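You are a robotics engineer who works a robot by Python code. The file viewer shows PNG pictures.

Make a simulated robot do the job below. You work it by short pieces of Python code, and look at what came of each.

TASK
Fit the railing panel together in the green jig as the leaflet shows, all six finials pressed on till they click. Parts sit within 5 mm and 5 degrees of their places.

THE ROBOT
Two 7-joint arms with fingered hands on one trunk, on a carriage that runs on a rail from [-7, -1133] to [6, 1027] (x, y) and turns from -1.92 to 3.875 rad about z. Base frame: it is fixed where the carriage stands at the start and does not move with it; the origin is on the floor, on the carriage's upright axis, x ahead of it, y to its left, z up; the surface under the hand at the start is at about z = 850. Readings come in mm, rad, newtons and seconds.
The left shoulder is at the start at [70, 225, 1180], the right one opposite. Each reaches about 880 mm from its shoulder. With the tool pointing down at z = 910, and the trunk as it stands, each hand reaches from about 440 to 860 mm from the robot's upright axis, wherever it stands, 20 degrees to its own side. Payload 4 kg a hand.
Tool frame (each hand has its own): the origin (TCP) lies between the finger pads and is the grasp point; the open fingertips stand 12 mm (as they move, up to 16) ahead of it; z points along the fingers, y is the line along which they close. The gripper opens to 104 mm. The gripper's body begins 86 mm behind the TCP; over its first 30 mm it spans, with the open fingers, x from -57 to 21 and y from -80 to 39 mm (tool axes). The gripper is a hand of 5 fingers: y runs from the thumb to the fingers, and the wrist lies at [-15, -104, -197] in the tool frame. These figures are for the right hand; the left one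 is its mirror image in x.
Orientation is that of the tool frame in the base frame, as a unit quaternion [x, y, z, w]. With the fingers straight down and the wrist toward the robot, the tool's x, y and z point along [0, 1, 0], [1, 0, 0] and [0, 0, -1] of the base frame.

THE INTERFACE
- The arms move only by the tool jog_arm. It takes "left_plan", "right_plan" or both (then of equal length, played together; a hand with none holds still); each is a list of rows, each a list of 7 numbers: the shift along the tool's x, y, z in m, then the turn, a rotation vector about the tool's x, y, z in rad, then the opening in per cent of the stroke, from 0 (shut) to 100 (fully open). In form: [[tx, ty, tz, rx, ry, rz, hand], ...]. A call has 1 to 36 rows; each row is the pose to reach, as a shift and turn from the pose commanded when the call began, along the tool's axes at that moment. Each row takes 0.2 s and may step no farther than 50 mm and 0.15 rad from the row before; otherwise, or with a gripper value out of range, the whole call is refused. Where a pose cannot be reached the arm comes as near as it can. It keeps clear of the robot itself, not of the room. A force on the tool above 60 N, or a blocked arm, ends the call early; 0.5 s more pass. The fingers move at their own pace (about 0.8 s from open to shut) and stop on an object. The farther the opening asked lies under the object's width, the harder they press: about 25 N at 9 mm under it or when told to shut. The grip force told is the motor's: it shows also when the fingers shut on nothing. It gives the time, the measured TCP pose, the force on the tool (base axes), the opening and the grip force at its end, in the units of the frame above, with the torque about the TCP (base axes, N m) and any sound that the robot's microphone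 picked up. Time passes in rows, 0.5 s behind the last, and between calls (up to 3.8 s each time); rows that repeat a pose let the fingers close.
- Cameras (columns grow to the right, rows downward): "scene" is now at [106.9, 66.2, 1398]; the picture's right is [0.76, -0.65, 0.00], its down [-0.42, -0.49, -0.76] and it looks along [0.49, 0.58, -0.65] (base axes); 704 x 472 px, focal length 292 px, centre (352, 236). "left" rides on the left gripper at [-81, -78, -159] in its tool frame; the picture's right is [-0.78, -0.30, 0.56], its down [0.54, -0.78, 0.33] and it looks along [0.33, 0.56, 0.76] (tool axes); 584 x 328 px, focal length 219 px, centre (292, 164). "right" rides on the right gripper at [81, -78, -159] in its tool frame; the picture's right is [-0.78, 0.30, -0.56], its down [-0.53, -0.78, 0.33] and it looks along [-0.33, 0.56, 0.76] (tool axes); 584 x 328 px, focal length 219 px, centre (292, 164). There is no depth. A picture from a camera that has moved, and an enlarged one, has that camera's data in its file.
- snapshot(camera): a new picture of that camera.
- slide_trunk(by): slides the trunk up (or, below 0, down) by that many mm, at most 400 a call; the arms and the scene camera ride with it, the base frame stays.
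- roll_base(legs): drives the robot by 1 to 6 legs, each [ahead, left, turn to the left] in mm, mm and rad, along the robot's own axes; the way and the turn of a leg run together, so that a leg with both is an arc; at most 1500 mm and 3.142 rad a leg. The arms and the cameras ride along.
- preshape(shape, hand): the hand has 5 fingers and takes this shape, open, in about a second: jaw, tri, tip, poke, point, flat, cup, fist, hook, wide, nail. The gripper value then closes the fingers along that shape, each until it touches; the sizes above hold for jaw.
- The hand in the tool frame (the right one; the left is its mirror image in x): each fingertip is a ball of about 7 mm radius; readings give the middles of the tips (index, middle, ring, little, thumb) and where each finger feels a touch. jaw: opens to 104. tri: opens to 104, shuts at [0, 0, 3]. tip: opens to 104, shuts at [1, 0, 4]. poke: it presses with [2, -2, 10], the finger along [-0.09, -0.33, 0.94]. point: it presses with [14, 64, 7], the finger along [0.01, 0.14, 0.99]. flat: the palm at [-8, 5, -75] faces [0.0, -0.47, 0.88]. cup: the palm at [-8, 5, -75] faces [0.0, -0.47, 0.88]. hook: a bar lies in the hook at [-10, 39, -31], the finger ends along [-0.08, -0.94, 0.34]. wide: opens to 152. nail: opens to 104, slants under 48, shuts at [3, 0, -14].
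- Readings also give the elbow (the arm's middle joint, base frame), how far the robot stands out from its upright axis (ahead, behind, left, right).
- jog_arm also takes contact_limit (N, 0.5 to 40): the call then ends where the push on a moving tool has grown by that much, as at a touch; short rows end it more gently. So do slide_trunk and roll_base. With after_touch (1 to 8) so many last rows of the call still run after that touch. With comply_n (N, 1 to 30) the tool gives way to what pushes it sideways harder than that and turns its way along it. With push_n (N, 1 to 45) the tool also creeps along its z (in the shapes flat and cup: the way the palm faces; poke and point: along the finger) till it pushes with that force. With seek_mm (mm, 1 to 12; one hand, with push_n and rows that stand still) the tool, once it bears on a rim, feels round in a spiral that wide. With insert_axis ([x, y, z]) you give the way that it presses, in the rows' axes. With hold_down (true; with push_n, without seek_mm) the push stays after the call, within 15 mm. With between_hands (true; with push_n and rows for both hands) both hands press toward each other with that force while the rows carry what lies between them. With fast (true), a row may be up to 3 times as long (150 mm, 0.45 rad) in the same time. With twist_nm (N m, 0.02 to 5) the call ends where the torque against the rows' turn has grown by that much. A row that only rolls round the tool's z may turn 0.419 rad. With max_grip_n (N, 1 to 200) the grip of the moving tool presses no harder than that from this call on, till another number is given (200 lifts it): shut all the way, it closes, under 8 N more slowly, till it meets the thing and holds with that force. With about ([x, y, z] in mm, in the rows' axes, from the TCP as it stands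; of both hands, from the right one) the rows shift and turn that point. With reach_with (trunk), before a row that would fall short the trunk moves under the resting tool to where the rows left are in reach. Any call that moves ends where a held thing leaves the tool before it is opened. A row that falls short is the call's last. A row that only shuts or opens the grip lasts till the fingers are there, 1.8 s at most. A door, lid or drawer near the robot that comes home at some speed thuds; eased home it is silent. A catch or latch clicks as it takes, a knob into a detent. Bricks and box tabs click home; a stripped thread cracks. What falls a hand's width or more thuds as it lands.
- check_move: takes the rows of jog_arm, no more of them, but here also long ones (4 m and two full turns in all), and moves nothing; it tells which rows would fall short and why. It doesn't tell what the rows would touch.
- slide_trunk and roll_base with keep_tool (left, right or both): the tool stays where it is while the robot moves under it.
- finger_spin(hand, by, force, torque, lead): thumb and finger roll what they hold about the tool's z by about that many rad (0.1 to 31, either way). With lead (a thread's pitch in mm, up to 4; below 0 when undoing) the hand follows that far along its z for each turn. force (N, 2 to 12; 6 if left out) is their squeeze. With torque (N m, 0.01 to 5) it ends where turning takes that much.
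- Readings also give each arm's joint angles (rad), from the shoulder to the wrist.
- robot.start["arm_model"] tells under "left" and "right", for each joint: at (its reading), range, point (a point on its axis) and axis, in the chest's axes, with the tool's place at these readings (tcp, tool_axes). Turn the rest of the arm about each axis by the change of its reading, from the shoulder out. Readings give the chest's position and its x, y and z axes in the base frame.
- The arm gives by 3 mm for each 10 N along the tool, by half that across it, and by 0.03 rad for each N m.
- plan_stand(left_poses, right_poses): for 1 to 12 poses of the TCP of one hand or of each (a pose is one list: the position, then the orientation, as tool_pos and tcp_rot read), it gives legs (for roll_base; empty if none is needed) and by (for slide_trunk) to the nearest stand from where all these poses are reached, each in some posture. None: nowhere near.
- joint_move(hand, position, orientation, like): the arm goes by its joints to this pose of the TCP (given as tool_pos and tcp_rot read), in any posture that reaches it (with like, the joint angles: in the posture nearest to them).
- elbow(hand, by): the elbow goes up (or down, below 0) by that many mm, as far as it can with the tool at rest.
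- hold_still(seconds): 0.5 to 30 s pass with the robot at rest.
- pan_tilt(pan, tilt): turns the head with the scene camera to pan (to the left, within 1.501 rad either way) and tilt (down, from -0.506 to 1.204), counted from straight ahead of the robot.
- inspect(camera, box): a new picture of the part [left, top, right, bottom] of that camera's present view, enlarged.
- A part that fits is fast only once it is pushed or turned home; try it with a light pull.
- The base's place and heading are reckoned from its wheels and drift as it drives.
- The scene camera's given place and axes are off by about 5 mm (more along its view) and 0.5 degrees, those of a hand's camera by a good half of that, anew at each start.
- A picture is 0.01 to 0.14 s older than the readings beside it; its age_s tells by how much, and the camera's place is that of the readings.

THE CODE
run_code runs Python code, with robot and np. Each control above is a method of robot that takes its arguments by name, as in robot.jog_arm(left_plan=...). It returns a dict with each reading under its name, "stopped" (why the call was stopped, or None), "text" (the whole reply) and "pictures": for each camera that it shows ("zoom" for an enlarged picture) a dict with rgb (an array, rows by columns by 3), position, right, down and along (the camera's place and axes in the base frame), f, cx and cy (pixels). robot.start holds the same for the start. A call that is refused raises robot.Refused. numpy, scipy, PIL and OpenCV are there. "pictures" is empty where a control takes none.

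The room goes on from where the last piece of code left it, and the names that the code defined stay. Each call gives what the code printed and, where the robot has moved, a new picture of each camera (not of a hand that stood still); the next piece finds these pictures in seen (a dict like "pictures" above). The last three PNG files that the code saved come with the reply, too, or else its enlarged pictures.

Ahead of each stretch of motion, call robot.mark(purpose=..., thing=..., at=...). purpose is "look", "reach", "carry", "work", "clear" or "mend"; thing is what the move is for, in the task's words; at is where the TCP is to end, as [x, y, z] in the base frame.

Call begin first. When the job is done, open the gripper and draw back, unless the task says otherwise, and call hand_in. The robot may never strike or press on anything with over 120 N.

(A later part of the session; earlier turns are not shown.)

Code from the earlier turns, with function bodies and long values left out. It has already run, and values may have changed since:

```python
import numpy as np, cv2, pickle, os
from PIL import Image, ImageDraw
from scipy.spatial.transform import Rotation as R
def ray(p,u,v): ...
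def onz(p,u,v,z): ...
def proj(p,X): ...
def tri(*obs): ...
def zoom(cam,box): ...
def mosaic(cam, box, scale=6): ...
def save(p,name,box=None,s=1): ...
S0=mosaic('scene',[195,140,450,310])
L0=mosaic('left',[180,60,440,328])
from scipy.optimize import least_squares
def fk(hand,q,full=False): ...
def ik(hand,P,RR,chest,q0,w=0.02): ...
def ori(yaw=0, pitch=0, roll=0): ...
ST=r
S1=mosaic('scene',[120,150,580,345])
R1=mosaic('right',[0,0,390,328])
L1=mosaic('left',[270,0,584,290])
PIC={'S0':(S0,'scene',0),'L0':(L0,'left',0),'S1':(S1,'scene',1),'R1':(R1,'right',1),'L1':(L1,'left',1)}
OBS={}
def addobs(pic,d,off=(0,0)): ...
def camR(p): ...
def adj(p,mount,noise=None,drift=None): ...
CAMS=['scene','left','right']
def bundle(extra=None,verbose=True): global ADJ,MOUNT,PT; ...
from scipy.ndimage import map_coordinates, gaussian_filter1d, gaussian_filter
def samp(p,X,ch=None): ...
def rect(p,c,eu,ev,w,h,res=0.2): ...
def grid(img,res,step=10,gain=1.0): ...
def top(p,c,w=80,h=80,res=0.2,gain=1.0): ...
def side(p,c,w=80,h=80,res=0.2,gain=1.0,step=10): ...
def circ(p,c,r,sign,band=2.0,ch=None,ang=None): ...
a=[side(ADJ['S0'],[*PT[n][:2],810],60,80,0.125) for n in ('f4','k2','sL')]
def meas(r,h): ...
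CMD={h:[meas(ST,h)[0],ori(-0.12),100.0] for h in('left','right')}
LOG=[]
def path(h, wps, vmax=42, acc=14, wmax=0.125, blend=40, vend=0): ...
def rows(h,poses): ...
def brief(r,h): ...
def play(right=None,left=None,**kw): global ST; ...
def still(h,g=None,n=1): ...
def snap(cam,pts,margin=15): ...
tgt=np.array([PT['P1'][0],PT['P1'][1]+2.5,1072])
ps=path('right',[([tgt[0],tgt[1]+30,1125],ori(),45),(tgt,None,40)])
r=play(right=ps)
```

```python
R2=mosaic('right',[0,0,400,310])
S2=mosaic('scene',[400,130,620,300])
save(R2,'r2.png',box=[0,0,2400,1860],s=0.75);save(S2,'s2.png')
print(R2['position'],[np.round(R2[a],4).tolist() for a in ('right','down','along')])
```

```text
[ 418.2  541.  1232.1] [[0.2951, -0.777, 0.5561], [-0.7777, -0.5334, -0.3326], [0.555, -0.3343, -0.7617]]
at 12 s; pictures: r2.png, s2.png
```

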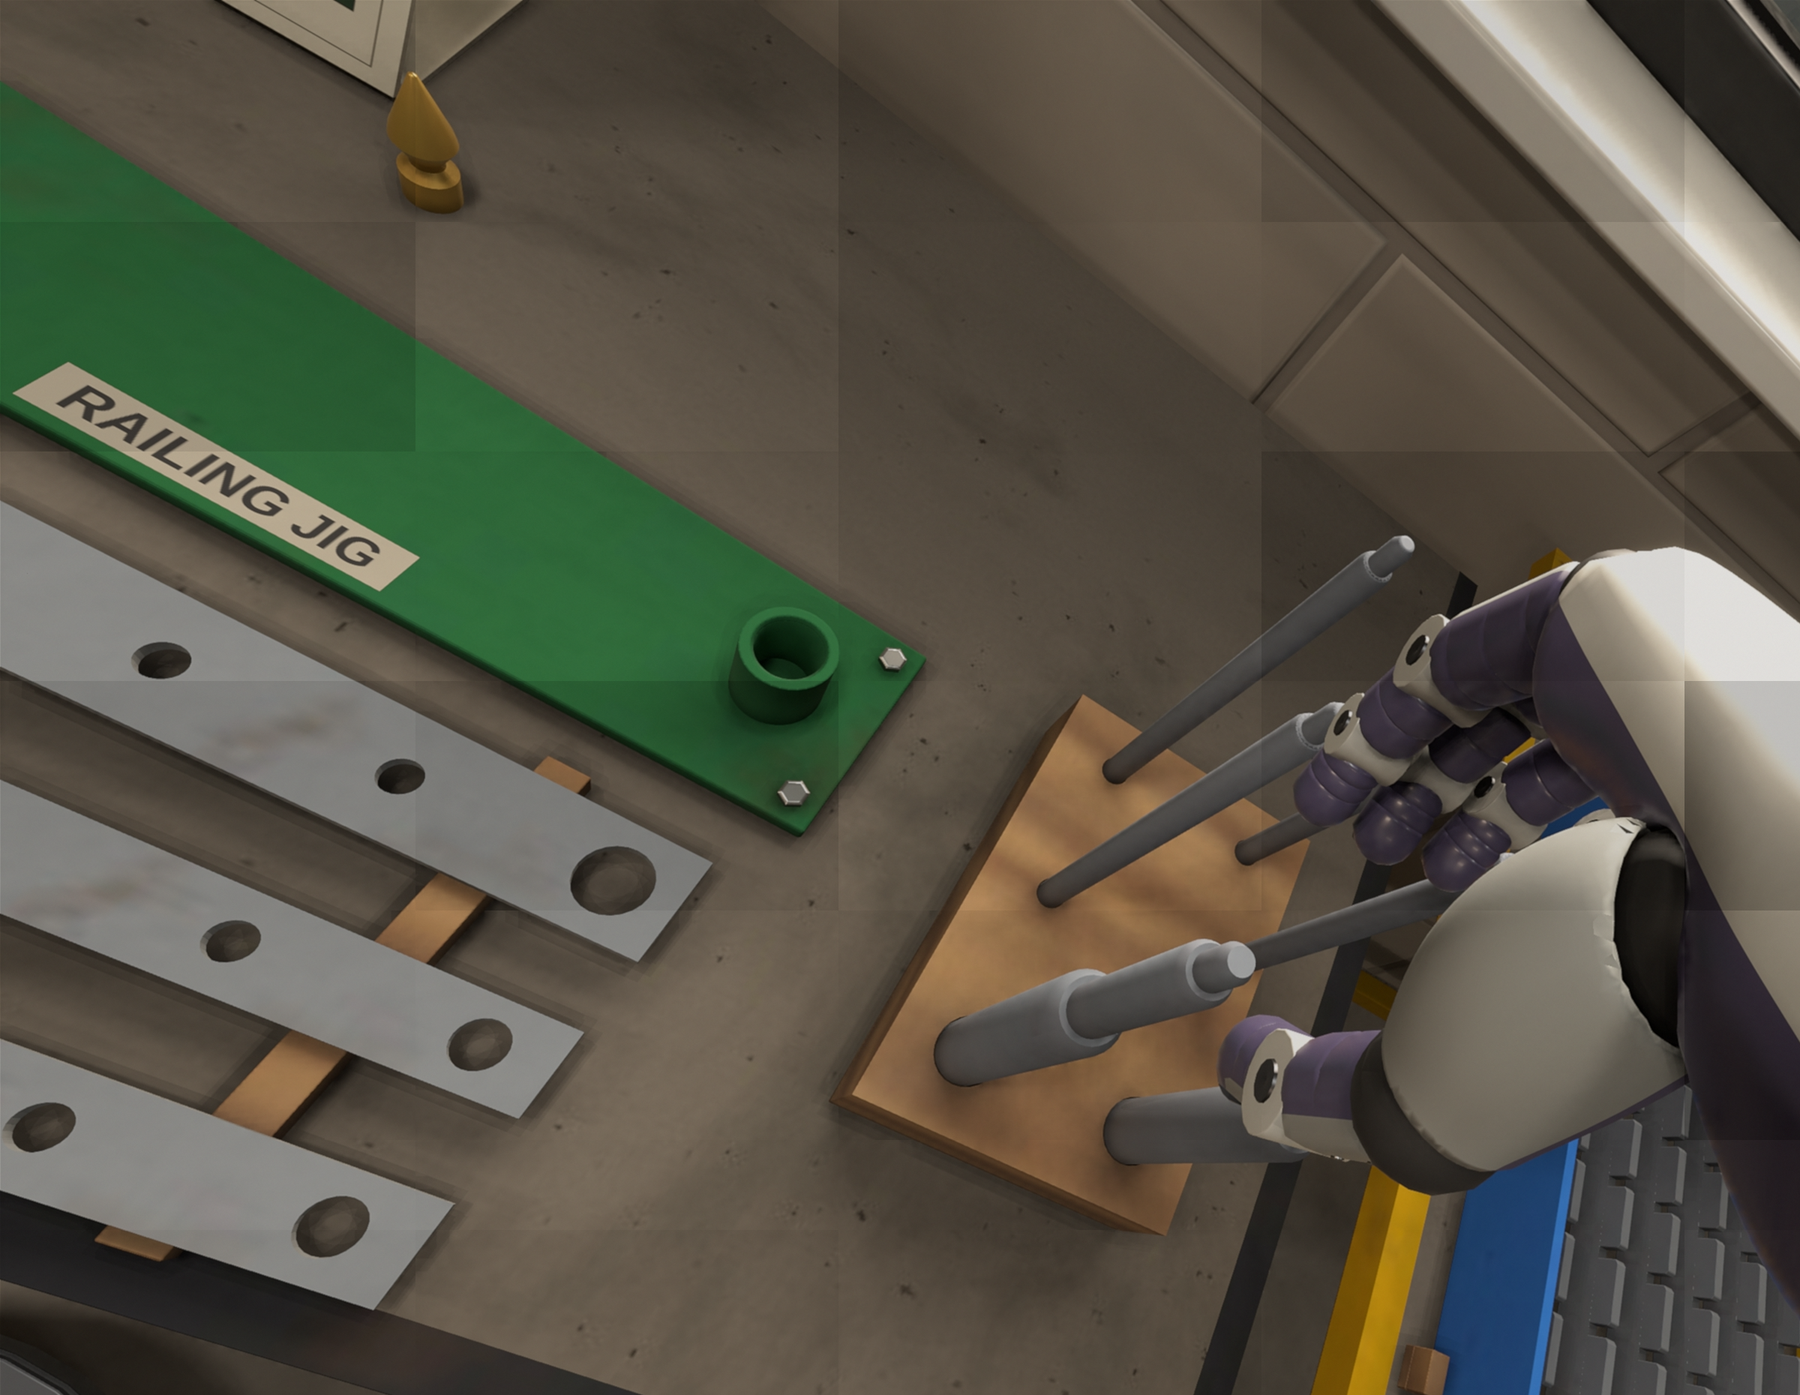

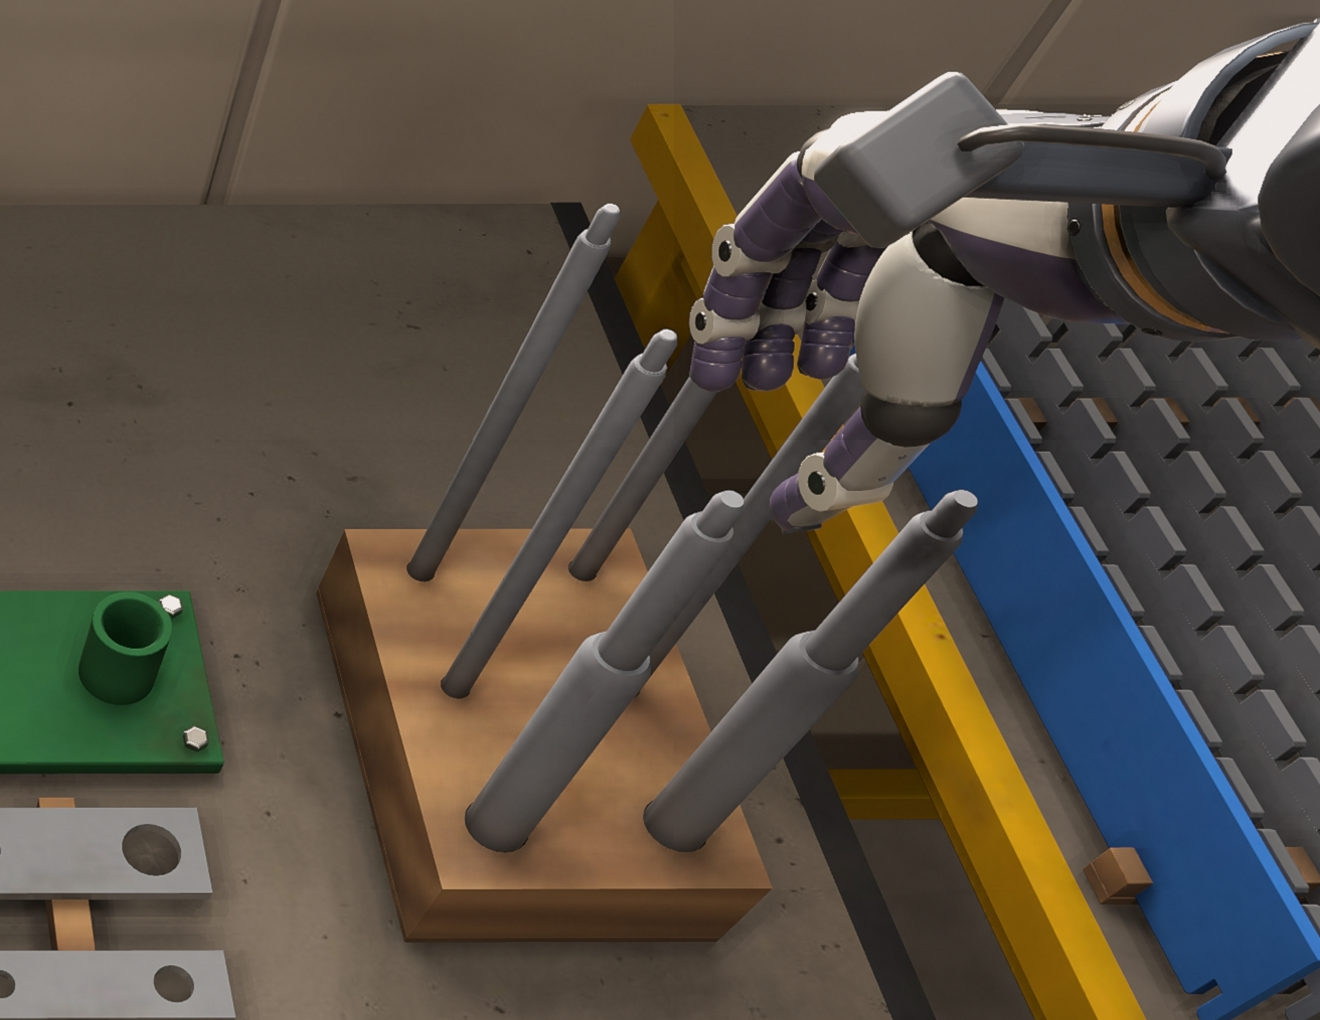

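```python
PIC['R2']=(R2,'right',1);PIC['S2']=(S2,'scene',1)
def sc(d,s): return {k:([None if w is None else (w[0]/s,w[1]/s) for w in v] if isinstance(v,list) else (v[0]/s,v[1]/s)) for k,v in d.items()}
addobs('R2',sc(dict(A=[None,None,None,(161,660),(399.5,776),(613,880)],B=[None,None,None,None,(230,941),(480,1044)],C=[None,None,None,None,(40.5,1126.5),(330.5,1226)],bFR=(893,658),bNR=(794,792),sR=(789,648),P1=(1241,962),b3=(1405,544),f4=(412,75),lfR=(393,97)),0.75))
addobs('S2',dict(A=[None]*5+[(151,849)],B=[None]*5+[(174,984)],bFR=(171,604),bNR=(196,737),sR=(132,623),P1=(731,499),P2=(964,498),b1=(668,335),b3=(611,209)))
bundle()
p,M=meas(ST,'right');tips=p+np.array(ST['right_fingertips'])@M.T
for i,a,b in [(0,(1326,793),(713,368)),(1,(1385,833),(766,368)),(2,(1453,861),(820,358)),(4,(1252,1052),(793,505))]:
    print(tips[i],tri((ADJ['R2'],a[0]/.75,a[1]/.75),(ADJ['S2'],*b)),proj(ADJ['R2'],tips[i])*.75,proj(ADJ['S2'],tips[i]))
for n in('P1','P2','b1','b2','b3','b4','sL','sR','A0','A5'):print(n,PT[n])
def draw_tips(p,tips,name,s=2,rad=7):
    im=Image.fromarray(p['rgb']);uv=proj(p,tips);box=[int(uv[:,0].min()-120),int(uv[:,1].min()-120),int(uv[:,0].max()+120),int(uv[:,1].max()+120)]
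    im=im.crop(box);im=im.resize((im.width*s,im.height*s),Image.LANCZOS);d=ImageDraw.Draw(im)
    for t in tips:
        v=t-p['position'];v/=np.linalg.norm(v);e1=np.cross(v,[0,0,1]);e1/=np.linalg.norm(e1);e2=np.cross(v,e1);th=np.linspace(0,6.3,50)
        c=(proj(p,t+rad*(np.cos(th)[:,None]*e1+np.sin(th)[:,None]*e2))-box[:2])*s;d.line([tuple(x) for x in c],fill=(0,255,0))
    im.save(name)
draw_tips(ADJ['R2'],tips[[0,1,2,4]],'a.png');draw_tips(ADJ['S2'],tips[[0,1,2,4]],'b.png',3)
```

```text
scene [-0.01  2.94  5.93] [ 2.62 -1.94  4.53]
left [ 1.41 -2.17 -4.87] [0.49 1.25 0.16]
right [-1.25 -1.4  -0.39] [ 0.82 -7.4   1.62]
drift [ 2.79 -2.96] 0.5993042806603273
S0 rms 0.43 max 1.3 [ 0.04  0.15 -0.32] [ 0.43  0.39 -0.18]
L0 rms 0.51 max 1.5 [-0.   -0.17  0.35] [-0.72  0.03  0.5 ]
S1 rms 0.47 max 1.5 [-0.36  0.02  0.42] [-0.05 -0.12  0.03]
R1 rms 0.4 max 0.8 [ 0.08  0.31 -0.26] [1.79 0.76 0.34]
L1 rms 0.4 max 1.0 [ 0.02 -0.07 -0.23] [ 0.52  0.03 -0.66]
R2 rms 0.51 max 1.3 [-0.02 -0.15  0.25] [-0.62 -0.45 -0.17]
S2 rms 0.36 max 0.8 [ 0.24 -0.09 -0.19] [-0.21  0.03  0.13]
sd of a point [1.82 1.58 2.47]
[ 522.72  467.02 1069.5 ] (array([ 528.04,  464.78, 1067.46]), [0.3, 0.3]) [1315.43  803.91] [715.36 376.12]
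[ 522.27  450.72 1069.3 ] (array([ 527.34,  448.32, 1068.11]), [0.2, 0.2]) [1373.34  844.53] [766.75 377.24]
[ 523.62  433.92 1072.  ] (array([ 530.31,  430.31, 1069.46]), [0.5, 0.5]) [1440.51  874.32] [822.27 367.81]
[ 465.4   461.48 1069.8 ] (array([ 470.87,  460.69, 1067.62]), [0.3, 0.3]) [1245.59 1079.57] [799.44 514.13]
P1 [ 495.82  457.85 1041.  ]
P2 [ 495.77  382.83 1040.48]
b1 [ 566.35  457.07 1044.56]
b2 [ 565.55  382.2  1044.39]
b3 [ 631.52  456.71 1044.5 ]
b4 [ 630.85  381.43 1044.59]
sL [603.77 950.14 829.13]
sR [601.46 595.58 829.9 ]
A0 [503.44 950.91 799.86]
A5 [501.5  596.09 799.89]
at 12 s; pictures: a.png, b.png
```

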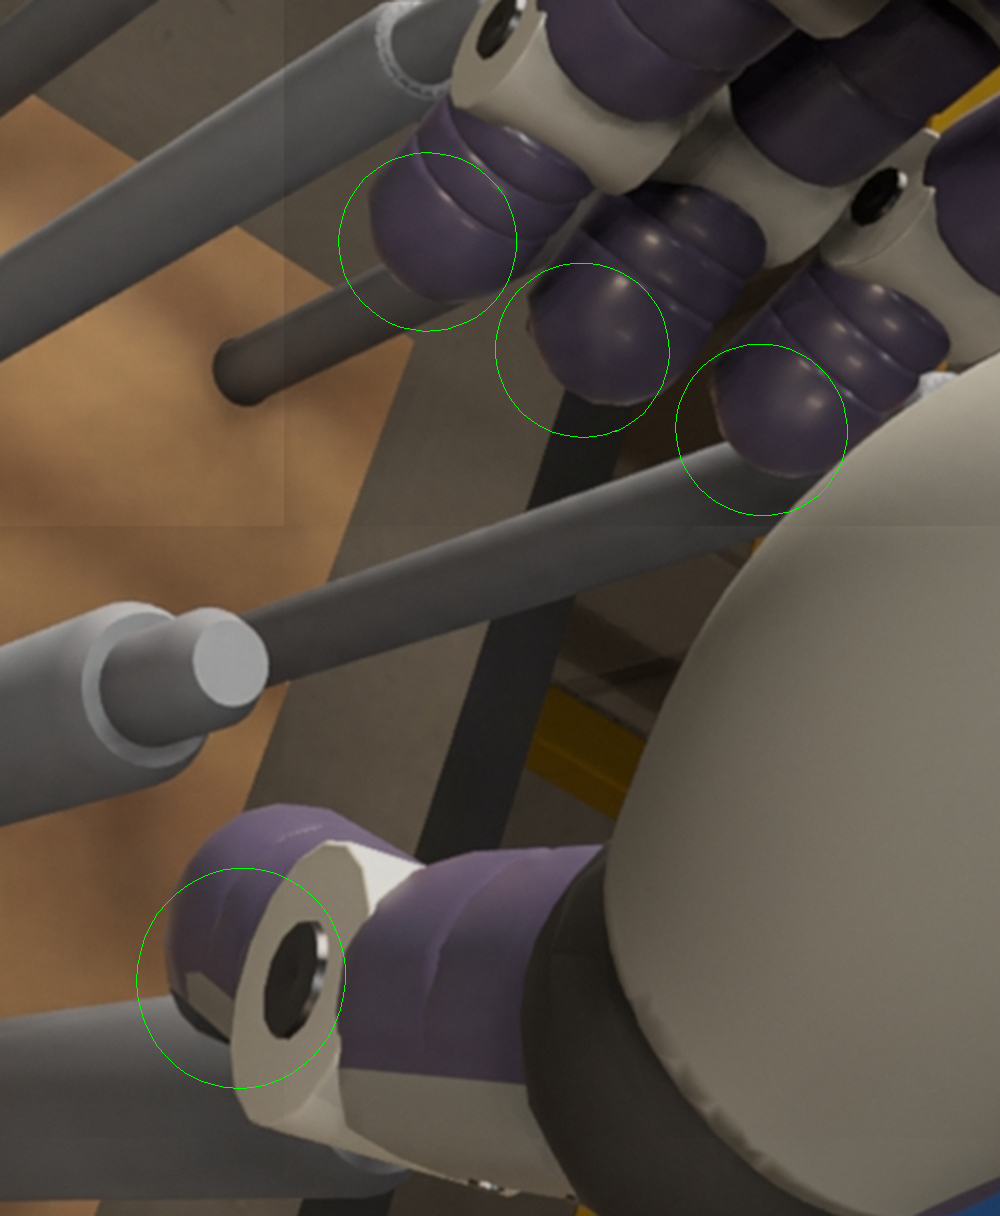

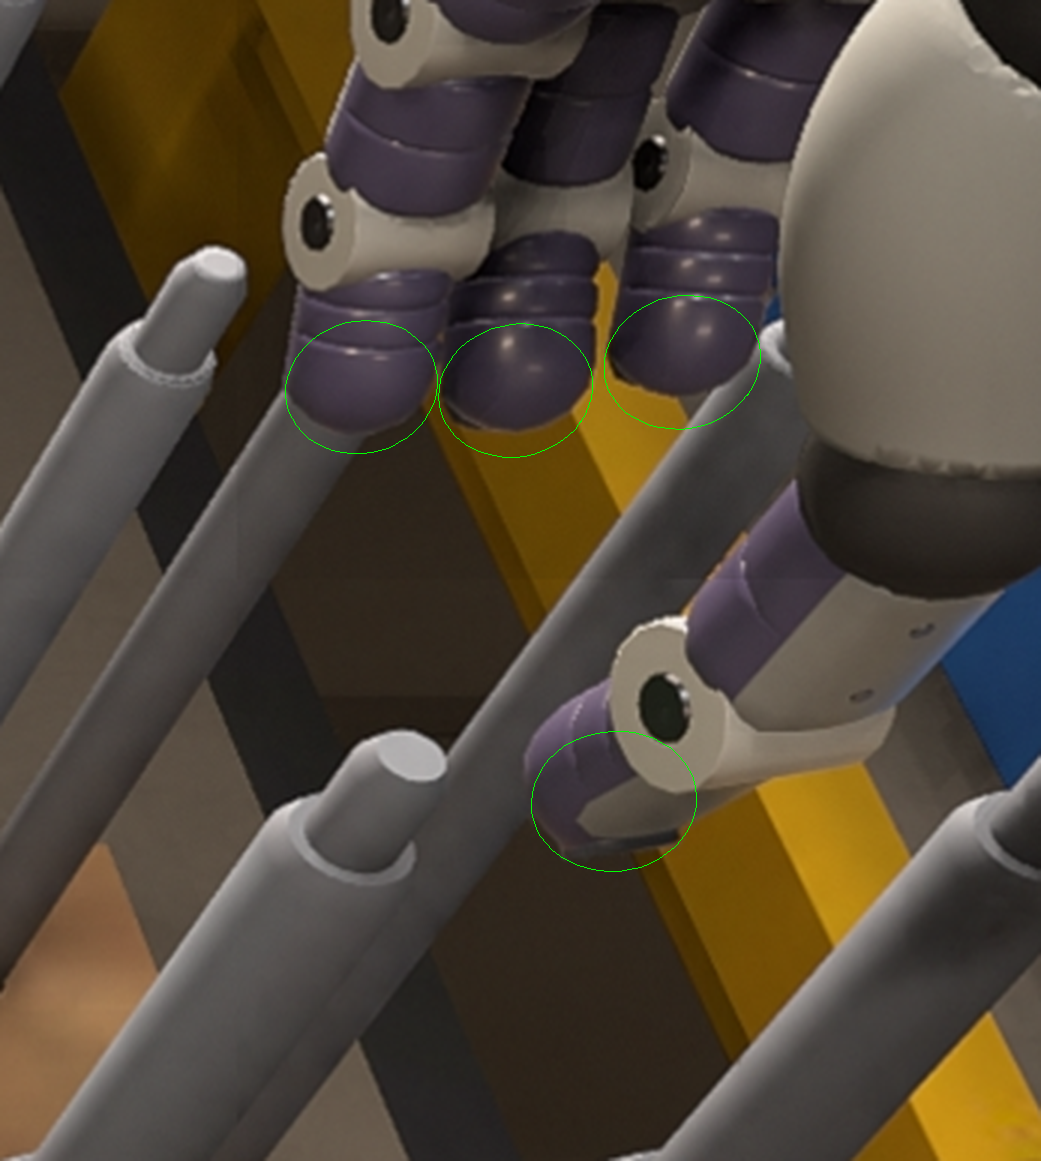

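```python
TIPOBS=[]
for i,dlt in [(0,(15,-13)),(1,(16,-15)),(2,(19,-18)),(4,(14,-24))]:
    TIPOBS.append(('R2',np.array(ST['right_fingertips'][i],float),proj(ADJ['R2'],tips[i])+dlt))
# nominal hand camera in the tool frame, from the readings
def camtool(pic,r,h):
    p,M=meas(r,h);return M.T@(pic['position']-p),M.T@camR(pic)
print(camtool(R2,ST,'right'),camtool(robot.start['pictures']['right'],robot.start,'right'),camtool(robot.start['pictures']['left'],robot.start,'left'),sep='\n')
ct=camtool(R2,ST,'right')
def extra(mo,X):
    q=dict(R2);q['position']=ct[0];q['right'],q['down'],q['along']=ct[1].T;q=adj(q,mo['right'])
    return np.concatenate([(proj(q,t)-uv)/9 for _,t,uv in TIPOBS])
bundle(extra)
for n in('P1','P2','b1','b2','b3','b4','sL','sR','A0','A5'):print(n,PT[n])
draw_tips(ADJ['R2'],tips[[0,1,2,4]],'a.png');draw_tips(ADJ['S2'],tips[[0,1,2,4]],'b.png',3)
```

```text
(array([  79.28,  -76.72, -159.1 ]), array([[-0.78, -0.54, -0.33],
       [ 0.3 , -0.78,  0.56],
       [-0.56,  0.33,  0.76]]))
(array([  80.6,  -78.6, -160.1]), array([[-0.78, -0.54, -0.33],
       [ 0.3 , -0.78,  0.56],
       [-0.56,  0.33,  0.76]]))
(array([ -80.2,  -77.4, -158.9]), array([[-0.78,  0.54,  0.33],
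       [-0.3 , -0.78,  0.56],
       [ 0.56,  0.33,  0.76]]))
scene [-0.42  4.69  6.25] [ 1.95 -1.71  5.19]
left [ 2.81 -1.09 -4.55] [0.11 1.7  0.92]
right [-2.89  0.6  -0.39] [-0.05 -7.64  1.98]
drift [ 1.79 -1.84] 0.4069205751499971
S0 rms 0.43 max 1.3 [ 0.    0.29 -0.23] [0.83 0.32 0.03]
L0 rms 0.51 max 1.5 [ 0.02 -0.3   0.29] [-0.88 -0.05  0.51]
S1 rms 0.47 max 1.5 [-0.46 -0.04  0.36] [-0.19  0.05 -0.01]
R1 rms 0.4 max 0.8 [ 0.24  0.22 -0.27] [1.54 0.3  0.35]
L1 rms 0.4 max 1.0 [-0.09  0.03 -0.26] [ 0.72  0.25 -0.77]
R2 rms 0.51 max 1.3 [ 0.06 -0.07  0.36] [-0.57 -0.46 -0.11]
S2 rms 0.36 max 0.8 [ 0.2  -0.12 -0.23] [-0.3   0.22 -0.02]
sd of a point [1.38 1.15 2.18]
P1 [ 493.62  458.2  1039.63]
P2 [ 493.53  383.23 1039.1 ]
b1 [ 564.11  457.37 1043.14]
b2 [ 563.27  382.56 1042.96]
b3 [ 629.21  456.97 1043.04]
b4 [ 628.51  381.74 1043.11]
sL [601.65 950.08 827.9 ]
sR [599.12 595.77 828.61]
A0 [501.39 950.92 798.72]
A5 [499.21 596.36 798.73]
at 12 s; pictures: a.png, b.png
```

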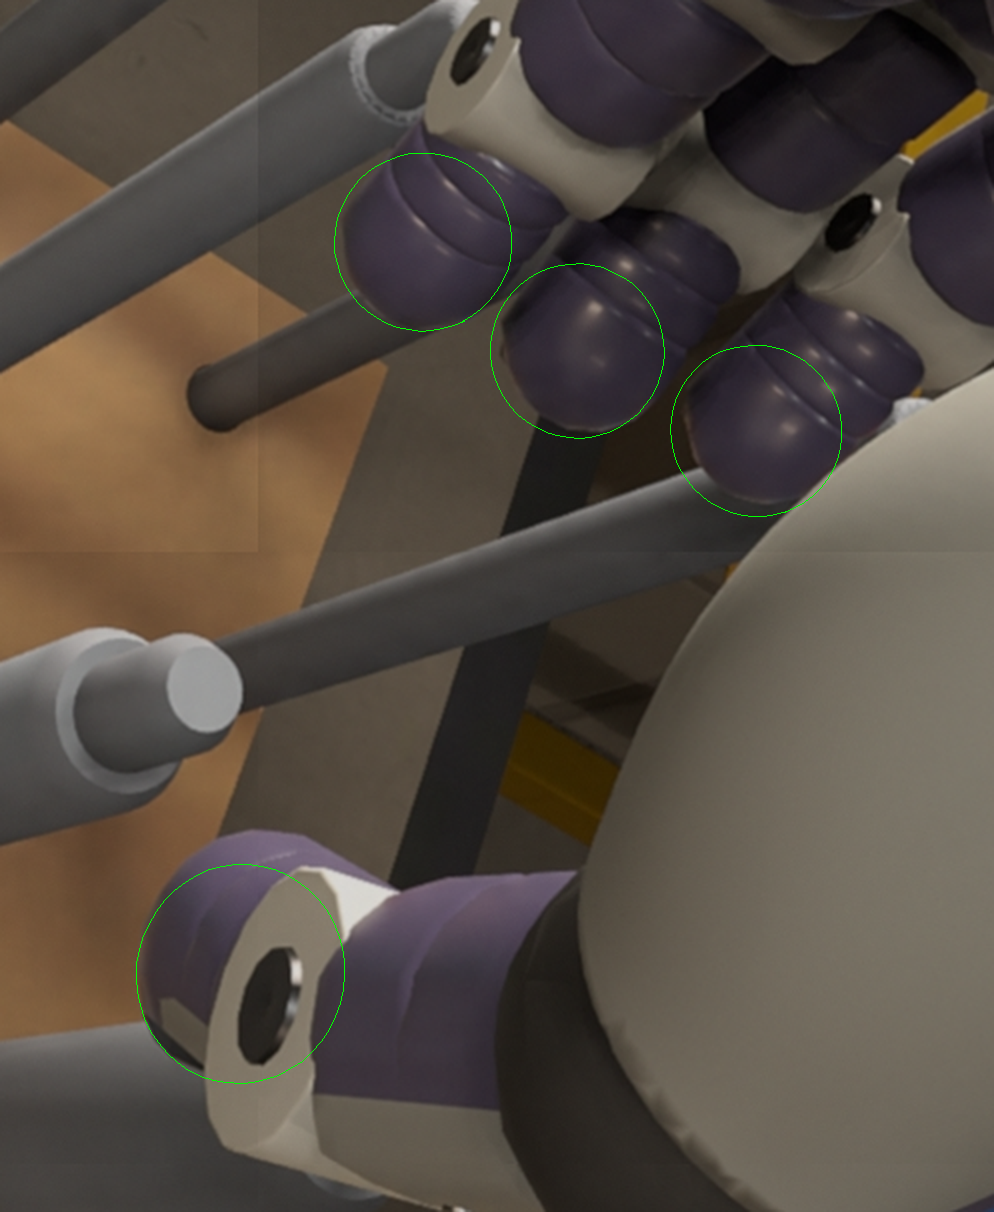

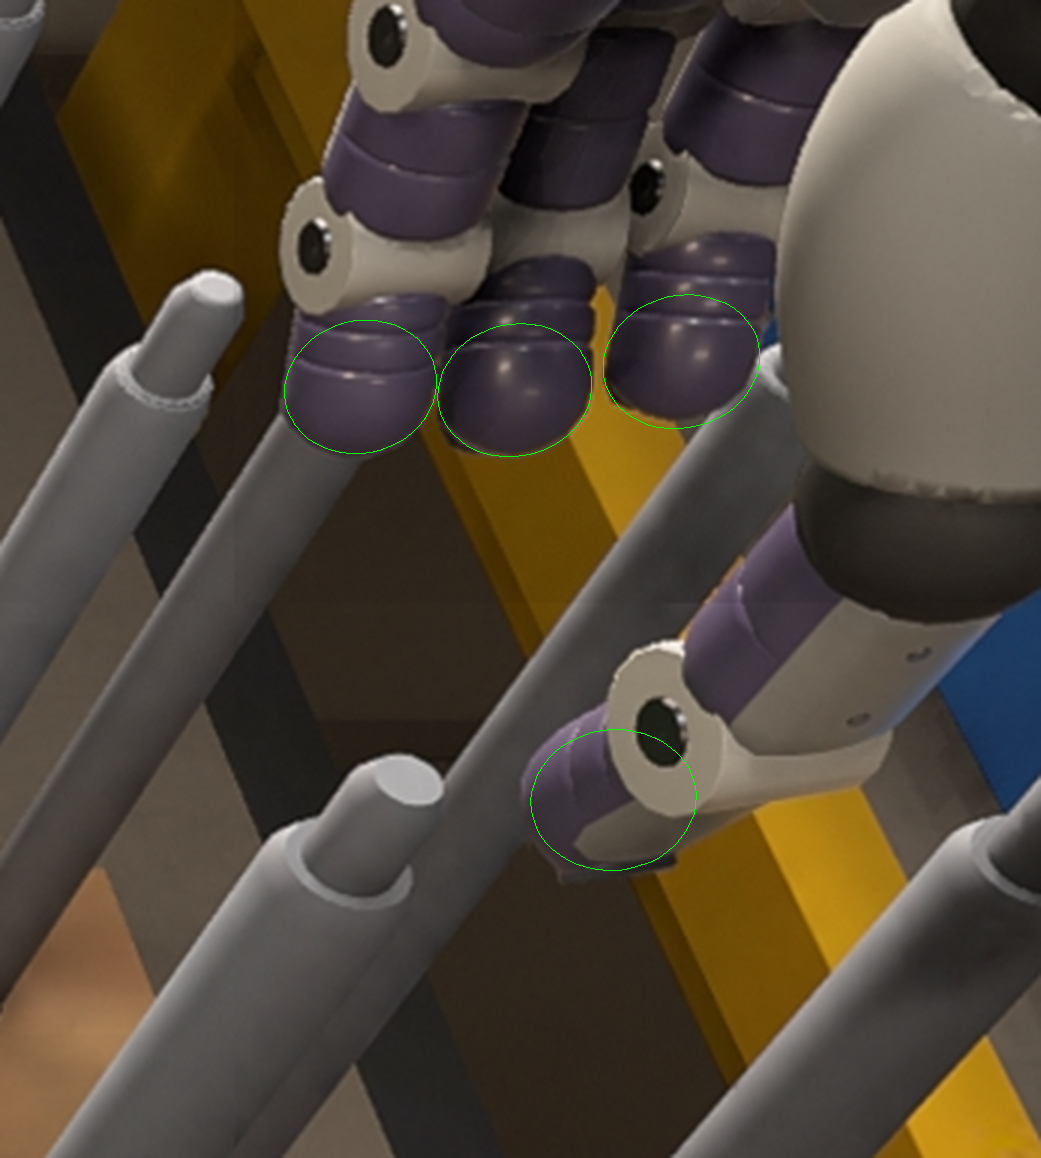

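```python
ct=(np.array([80.7,-78,-159.3]),ct[1])
bundle(extra,verbose=False)
for n in('P1','P2','b1','b2','b3','b4','sL','sR','A0','A5'):print(n,PT[n])
g=CMD['right'][0]+[-1.7,-0.8,0];g[2]=1003
r=play(right=path('right',[(g,None,36)])+[(g,ori(),0)]*2)
print(r['text'])
```

```text
P1 [ 494.12  457.53 1040.36]
P2 [ 494.02  382.53 1039.84]
b1 [ 564.63  456.7  1043.88]
b2 [ 563.78  381.85 1043.72]
b3 [ 629.76  456.3  1043.8 ]
b4 [ 629.05  381.04 1043.88]
sL [602.23 949.56 828.56]
sR [599.7  595.14 829.3 ]
A0 [501.94 950.39 799.36]
A5 [499.76 595.72 799.38]
right t 14.7 pos [ 493.3  459.9 1004. ] err [-1.73  1.45  1.  ] rot err mrad [ 0.    0.   -2.83] F [0.7, -0.2, 0.4] T [0.04, -0.03, -0.03] w 5.1 grip 18.1 stop None
    {'right_mean force': [-0.05, -0.29, 0.08], 'right_touch': [[4.4, 7.9, 4.6], [-7.6, 5.8, 3.7], None, None, [-0.5, -5.7, 2.6]], "right joints allow a turn about the tool's z of": [2.094, -3.665]}
time_s: 14.7
left_tool_pos: [437.5, 1238.2, 1253.2]
left_tcp_rot: [0.708, 0.706, 0.0, 0.0]
left_contact_force: [0.6, 0.0, 0.1]
left_mean force: [-0.01, 0.06, 0.22]
left_wrist_torque: [-0.01, 0.0, 0.0]
left_grip_width: 103.7
left_grasp_force: 0.0
left_shape: jaw
left_fingertips: [[-5.6, 58.2, 2.6], [11.6, 58.9, 3.9], [28.3, 60.6, -0.6], [43.8, 56.5, -19.4], [0.3, -59.0, 1.5]]
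left_joint angles: [0.106, 1.461, 0.541, 2.0, 1.485, -1.609, 0.37]
left_elbow: [93.5, 1349.5, 1257.2]
right_tool_pos: [493.3, 459.9, 1004.0]
right_tcp_rot: [0.708, 0.706, 0.0, 0.0]
right_contact_force: [0.7, -0.2, 0.4]
right_mean force: [-0.05, -0.29, 0.08]
right_wrist_torque: [0.04, -0.03, -0.03]
right_grip_width: 5.1
right_grasp_force: 18.1
right_shape: jaw
right_fingertips: [[5.7, 10.7, 4.3], [-11.1, 9.0, 4.2], [-26.5, 4.7, 0.4], [-42.2, 4.1, -11.8], [0.8, -11.4, 3.2]]
right_touch: [[4.4, 7.9, 4.6], [-7.6, 5.8, 3.7], -, -, [-0.5, -5.7, 2.6]]
right_joint angles: [1.22, 1.375, -1.468, 2.161, 0.84, -0.997, 1.002]
right_elbow: [154.7, 232.6, 1257.2]
right joints allow a turn about the tool's z of: [2.094, -3.665]
trunk travel left (down, up): [-777.0, 163.0]
robot x, y, heading: [3.5, 789.5, -0.005]
stands out: [540.0, 228.0, 630.0, 2141.0]
chest position: [5.2, 787.1, 1283.2]
chest axes: [[1.0, -0.0014, 0.0], [0.0014, 1.0, 0.0], [0.0, 0.0, 1.0]]
head pan, tilt: [-0.002, 0.949]
at 15 s; pictures: scene, right
```

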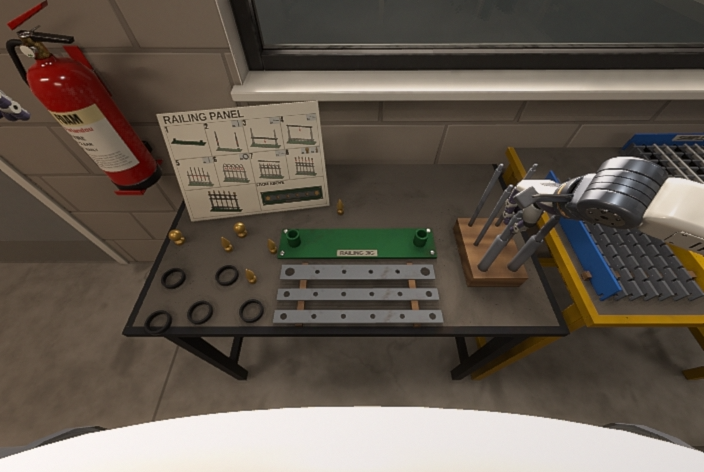

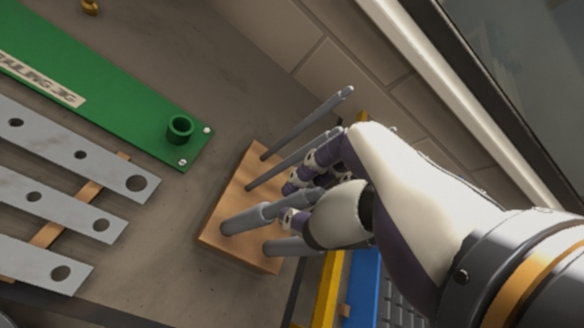

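```python
G1=CMD['right'][0].copy()
robot.mark(purpose='carry',thing='first post',at=[603,951,1010])
r=play(right=path('right',[(G1+[0,0,66],None,0,25)]))
Sx=snap('scene',[[494,457,800],[494,457,1110]],25);Rx=snap('right',[[494,457,800],[494,457,1110],[600,595,800]],20)
a=[side(adj(Sx,MOUNT['scene']),[*PT['P1'][:2],960],80,320,0.3),side(adj(Rx,MOUNT['right']),[*PT['P1'][:2],960],80,320,0.3)]
save(np.hstack(a),'a.png');save(Rx,'b.png')
```

```text
right t 16.4 pos [ 495.4  460.2 1067.8] err [ 0.37  1.75 -1.2 ] rot err mrad [ 0.    0.   -2.83] F [-0.5, -0.6, 1.0] T [-0.01, -0.02, 0.03] w 0.0 grip 25.0 stop stopped in row 5 (right hand): the held thing left the tool; the commanded pose is now the measured one
    {"right joints allow a turn about the tool's z of": [2.094, -3.665], 'stopped in row 5 (right hand)': 'the held thing left the tool; the commanded pose is now the measured one'}
at 20 s; pictures: scene, right, a.png, b.png
```

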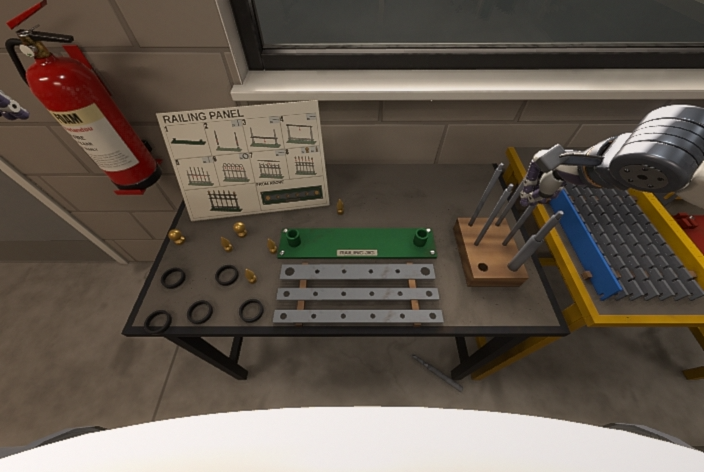

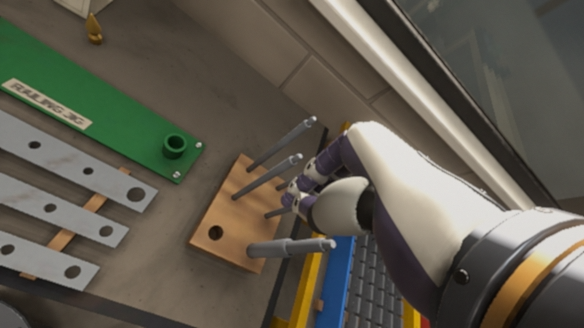

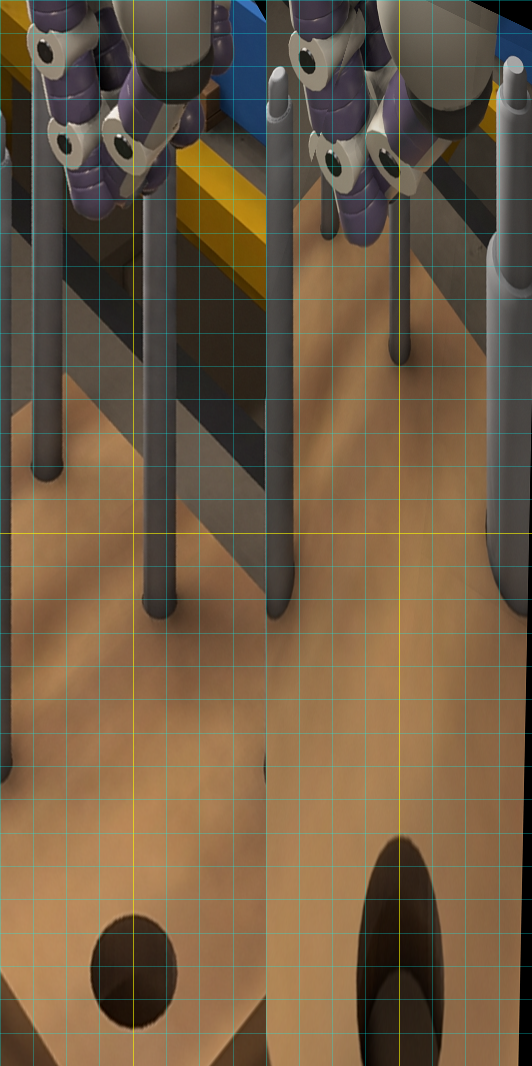

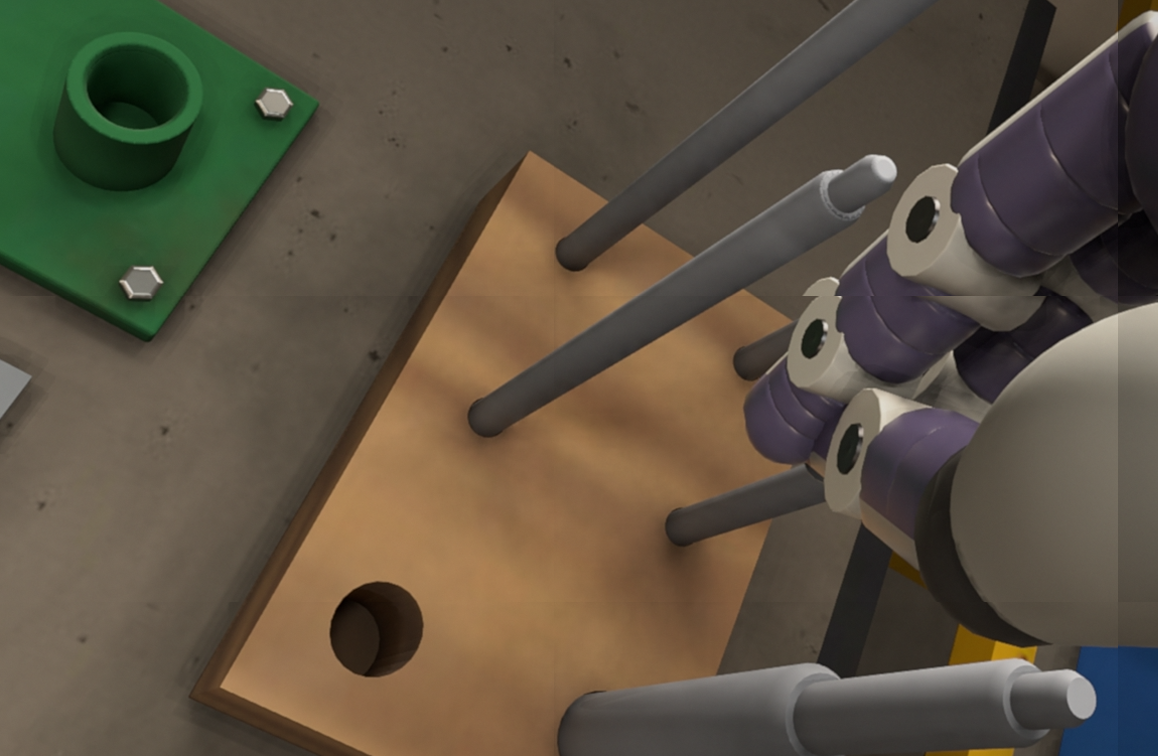

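```python
print(ST['text'])
S3=mosaic('scene',[370,300,530,420]);save(S3,'s3.png')
S3b=mosaic('scene',[260,150,580,345]);save(S3b,'s3b.png',s=0.8)
save(robot.snapshot(camera='left')['pictures']['left'],'l.png',s=2)
```

```text
time_s: 16.4
left_tool_pos: [437.0, 1237.8, 1253.1]
left_tcp_rot: [0.708, 0.706, 0.0, 0.0]
left_contact_force: [-0.2, -0.5, 0.9]
left_wrist_torque: [0.0, 0.02, 0.03]
left_grip_width: 103.7
left_grasp_force: 0.0
left_shape: jaw
left_fingertips: [[-5.6, 58.2, 2.6], [11.6, 58.9, 3.9], [28.3, 60.6, -0.6], [43.8, 56.5, -19.4], [0.3, -59.0, 1.5]]
left_joint angles: [0.108, 1.466, 0.541, 1.997, 1.489, -1.607, 0.37]
left_elbow: [93.5, 1349.5, 1257.2]
right_tool_pos: [495.4, 460.2, 1067.8]
right_tcp_rot: [0.708, 0.706, 0.0, 0.0]
right_contact_force: [-0.5, -0.6, 1.0]
right_wrist_torque: [-0.01, -0.02, 0.03]
right_grip_width: 0.0
right_grasp_force: 25.0
right_shape: jaw
right_fingertips: [[6.8, 7.1, 4.9], [-11.0, 0.8, 2.8], [-26.5, 4.7, 0.4], [-42.2, 4.1, -11.8], [0.0, 0.7, 0.9]]
right_joint angles: [1.414, 1.396, -1.457, 2.192, 1.028, -1.121, 0.916]
right_elbow: [152.0, 230.3, 1273.9]
right joints allow a turn about the tool's z of: [2.094, -3.665]
trunk travel left (down, up): [-777.0, 163.0]
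robot x, y, heading: [3.5, 789.5, -0.005]
stands out: [536.0, 228.0, 630.0, 2141.0]
chest position: [4.7, 787.1, 1281.4]
chest axes: [[1.0, -0.0014, -0.0001], [0.0014, 1.0, 0.0], [0.0001, 0.0, 1.0]]
head pan, tilt: [-0.002, 0.949]
stopped in row 5 (right hand): the held thing left the tool; the commanded pose is now the measured one
at 26 s; pictures: s3.png, s3b.png, l.png
```

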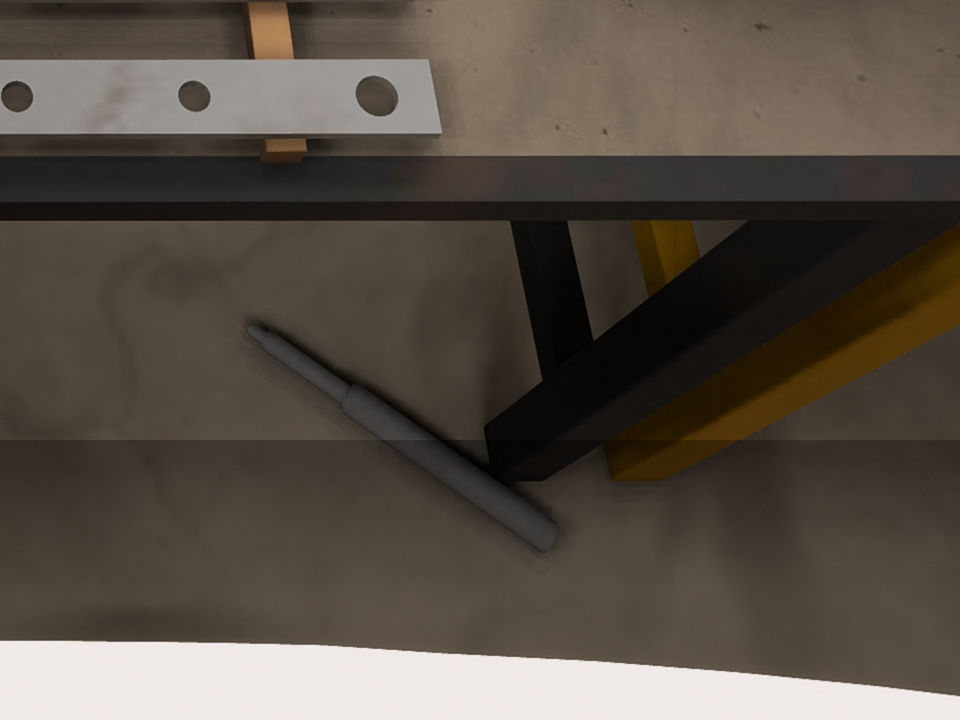

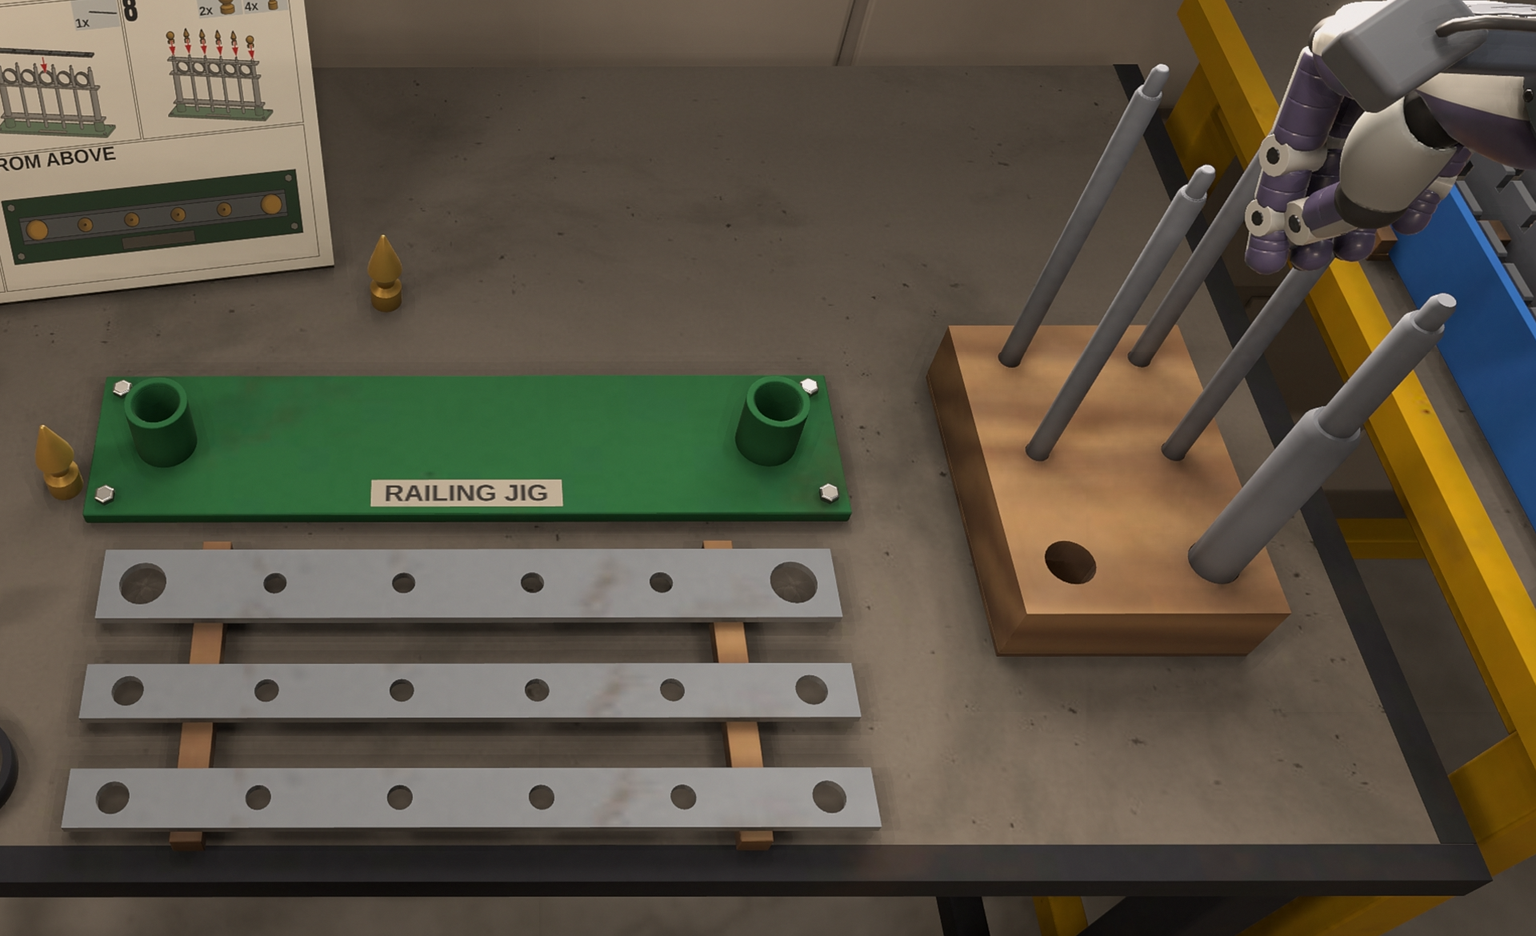

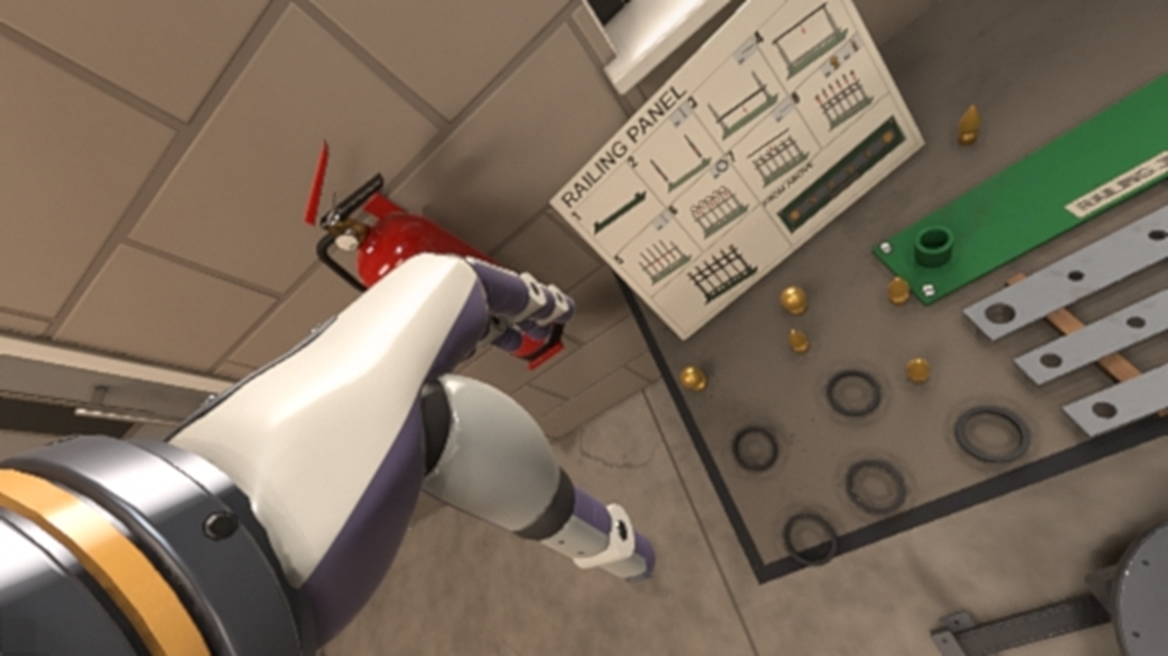

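```python
A3=adj(S3,MOUNT['scene'])
pb=onz(A3,551,539,12.5);psh=onz(A3,350,394,12.5);ptip=onz(A3,249,327,12.5)
print(pb,psh,ptip,np.linalg.norm(psh-pb),np.linalg.norm(ptip-pb))
for uv in[(484,428),(491,480),(544,480),(611,480),(672,480)]:print('leg',onz(A3,*uv,0))
print('table edge',onz(A3,480,201,779),onz(A3,480,156,779),onz(adj(S1,MOUNT['scene']),2706,1101,779))
o,d=ray(A3,480,220);print('apron low',o+d*(onz(A3,480,201,779)[0]-o[0])/d[0])
for uv in[(543,378),(592,340),(511,222),(567,222)]:
    o,d=ray(A3,*uv);print('crossbar at y=310/330',o+d*(305-o[1])/d[1],o+d*(335-o[1])/d[1])
save(top(A3,[410,380,12.5],360,260,0.33,2.2),'a.png')
print(ST['right_joint angles'],ST['left_joint angles'])
```

```text
[331.66 302.    12.5 ] [433.26 435.29  12.5 ] [483.45 507.52  12.5 ] 167.60101201633873 255.4933206485905
leg [410.54 332.39   0.  ]
leg [373.88 334.51   0.  ]
leg [373.6  294.12   0.  ]
leg [373.25 243.07   0.  ]
leg [372.94 196.61   0.  ]
table edge [344.3  557.48 779.  ] [362.1  553.88 779.  ] [342.21 273.49 779.  ]
apron low [344.3  550.88 754.36]
crossbar at y=310/330 [430.09 305.    76.51] [411.38 335.   163.49]
crossbar at y=310/330 [429.95 305.   190.86] [411.25 335.   270.72]
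crossbar at y=310/330 [544.57 305.    78.  ] [518.72 335.   164.88]
crossbar at y=310/330 [509.66 305.   194.36] [486.   335.   273.99]
[1.414, 1.396, -1.457, 2.192, 1.028, -1.121, 0.916] [0.108, 1.466, 0.541, 1.997, 1.489, -1.607, 0.37]
at 26 s; pictures: a.png
```

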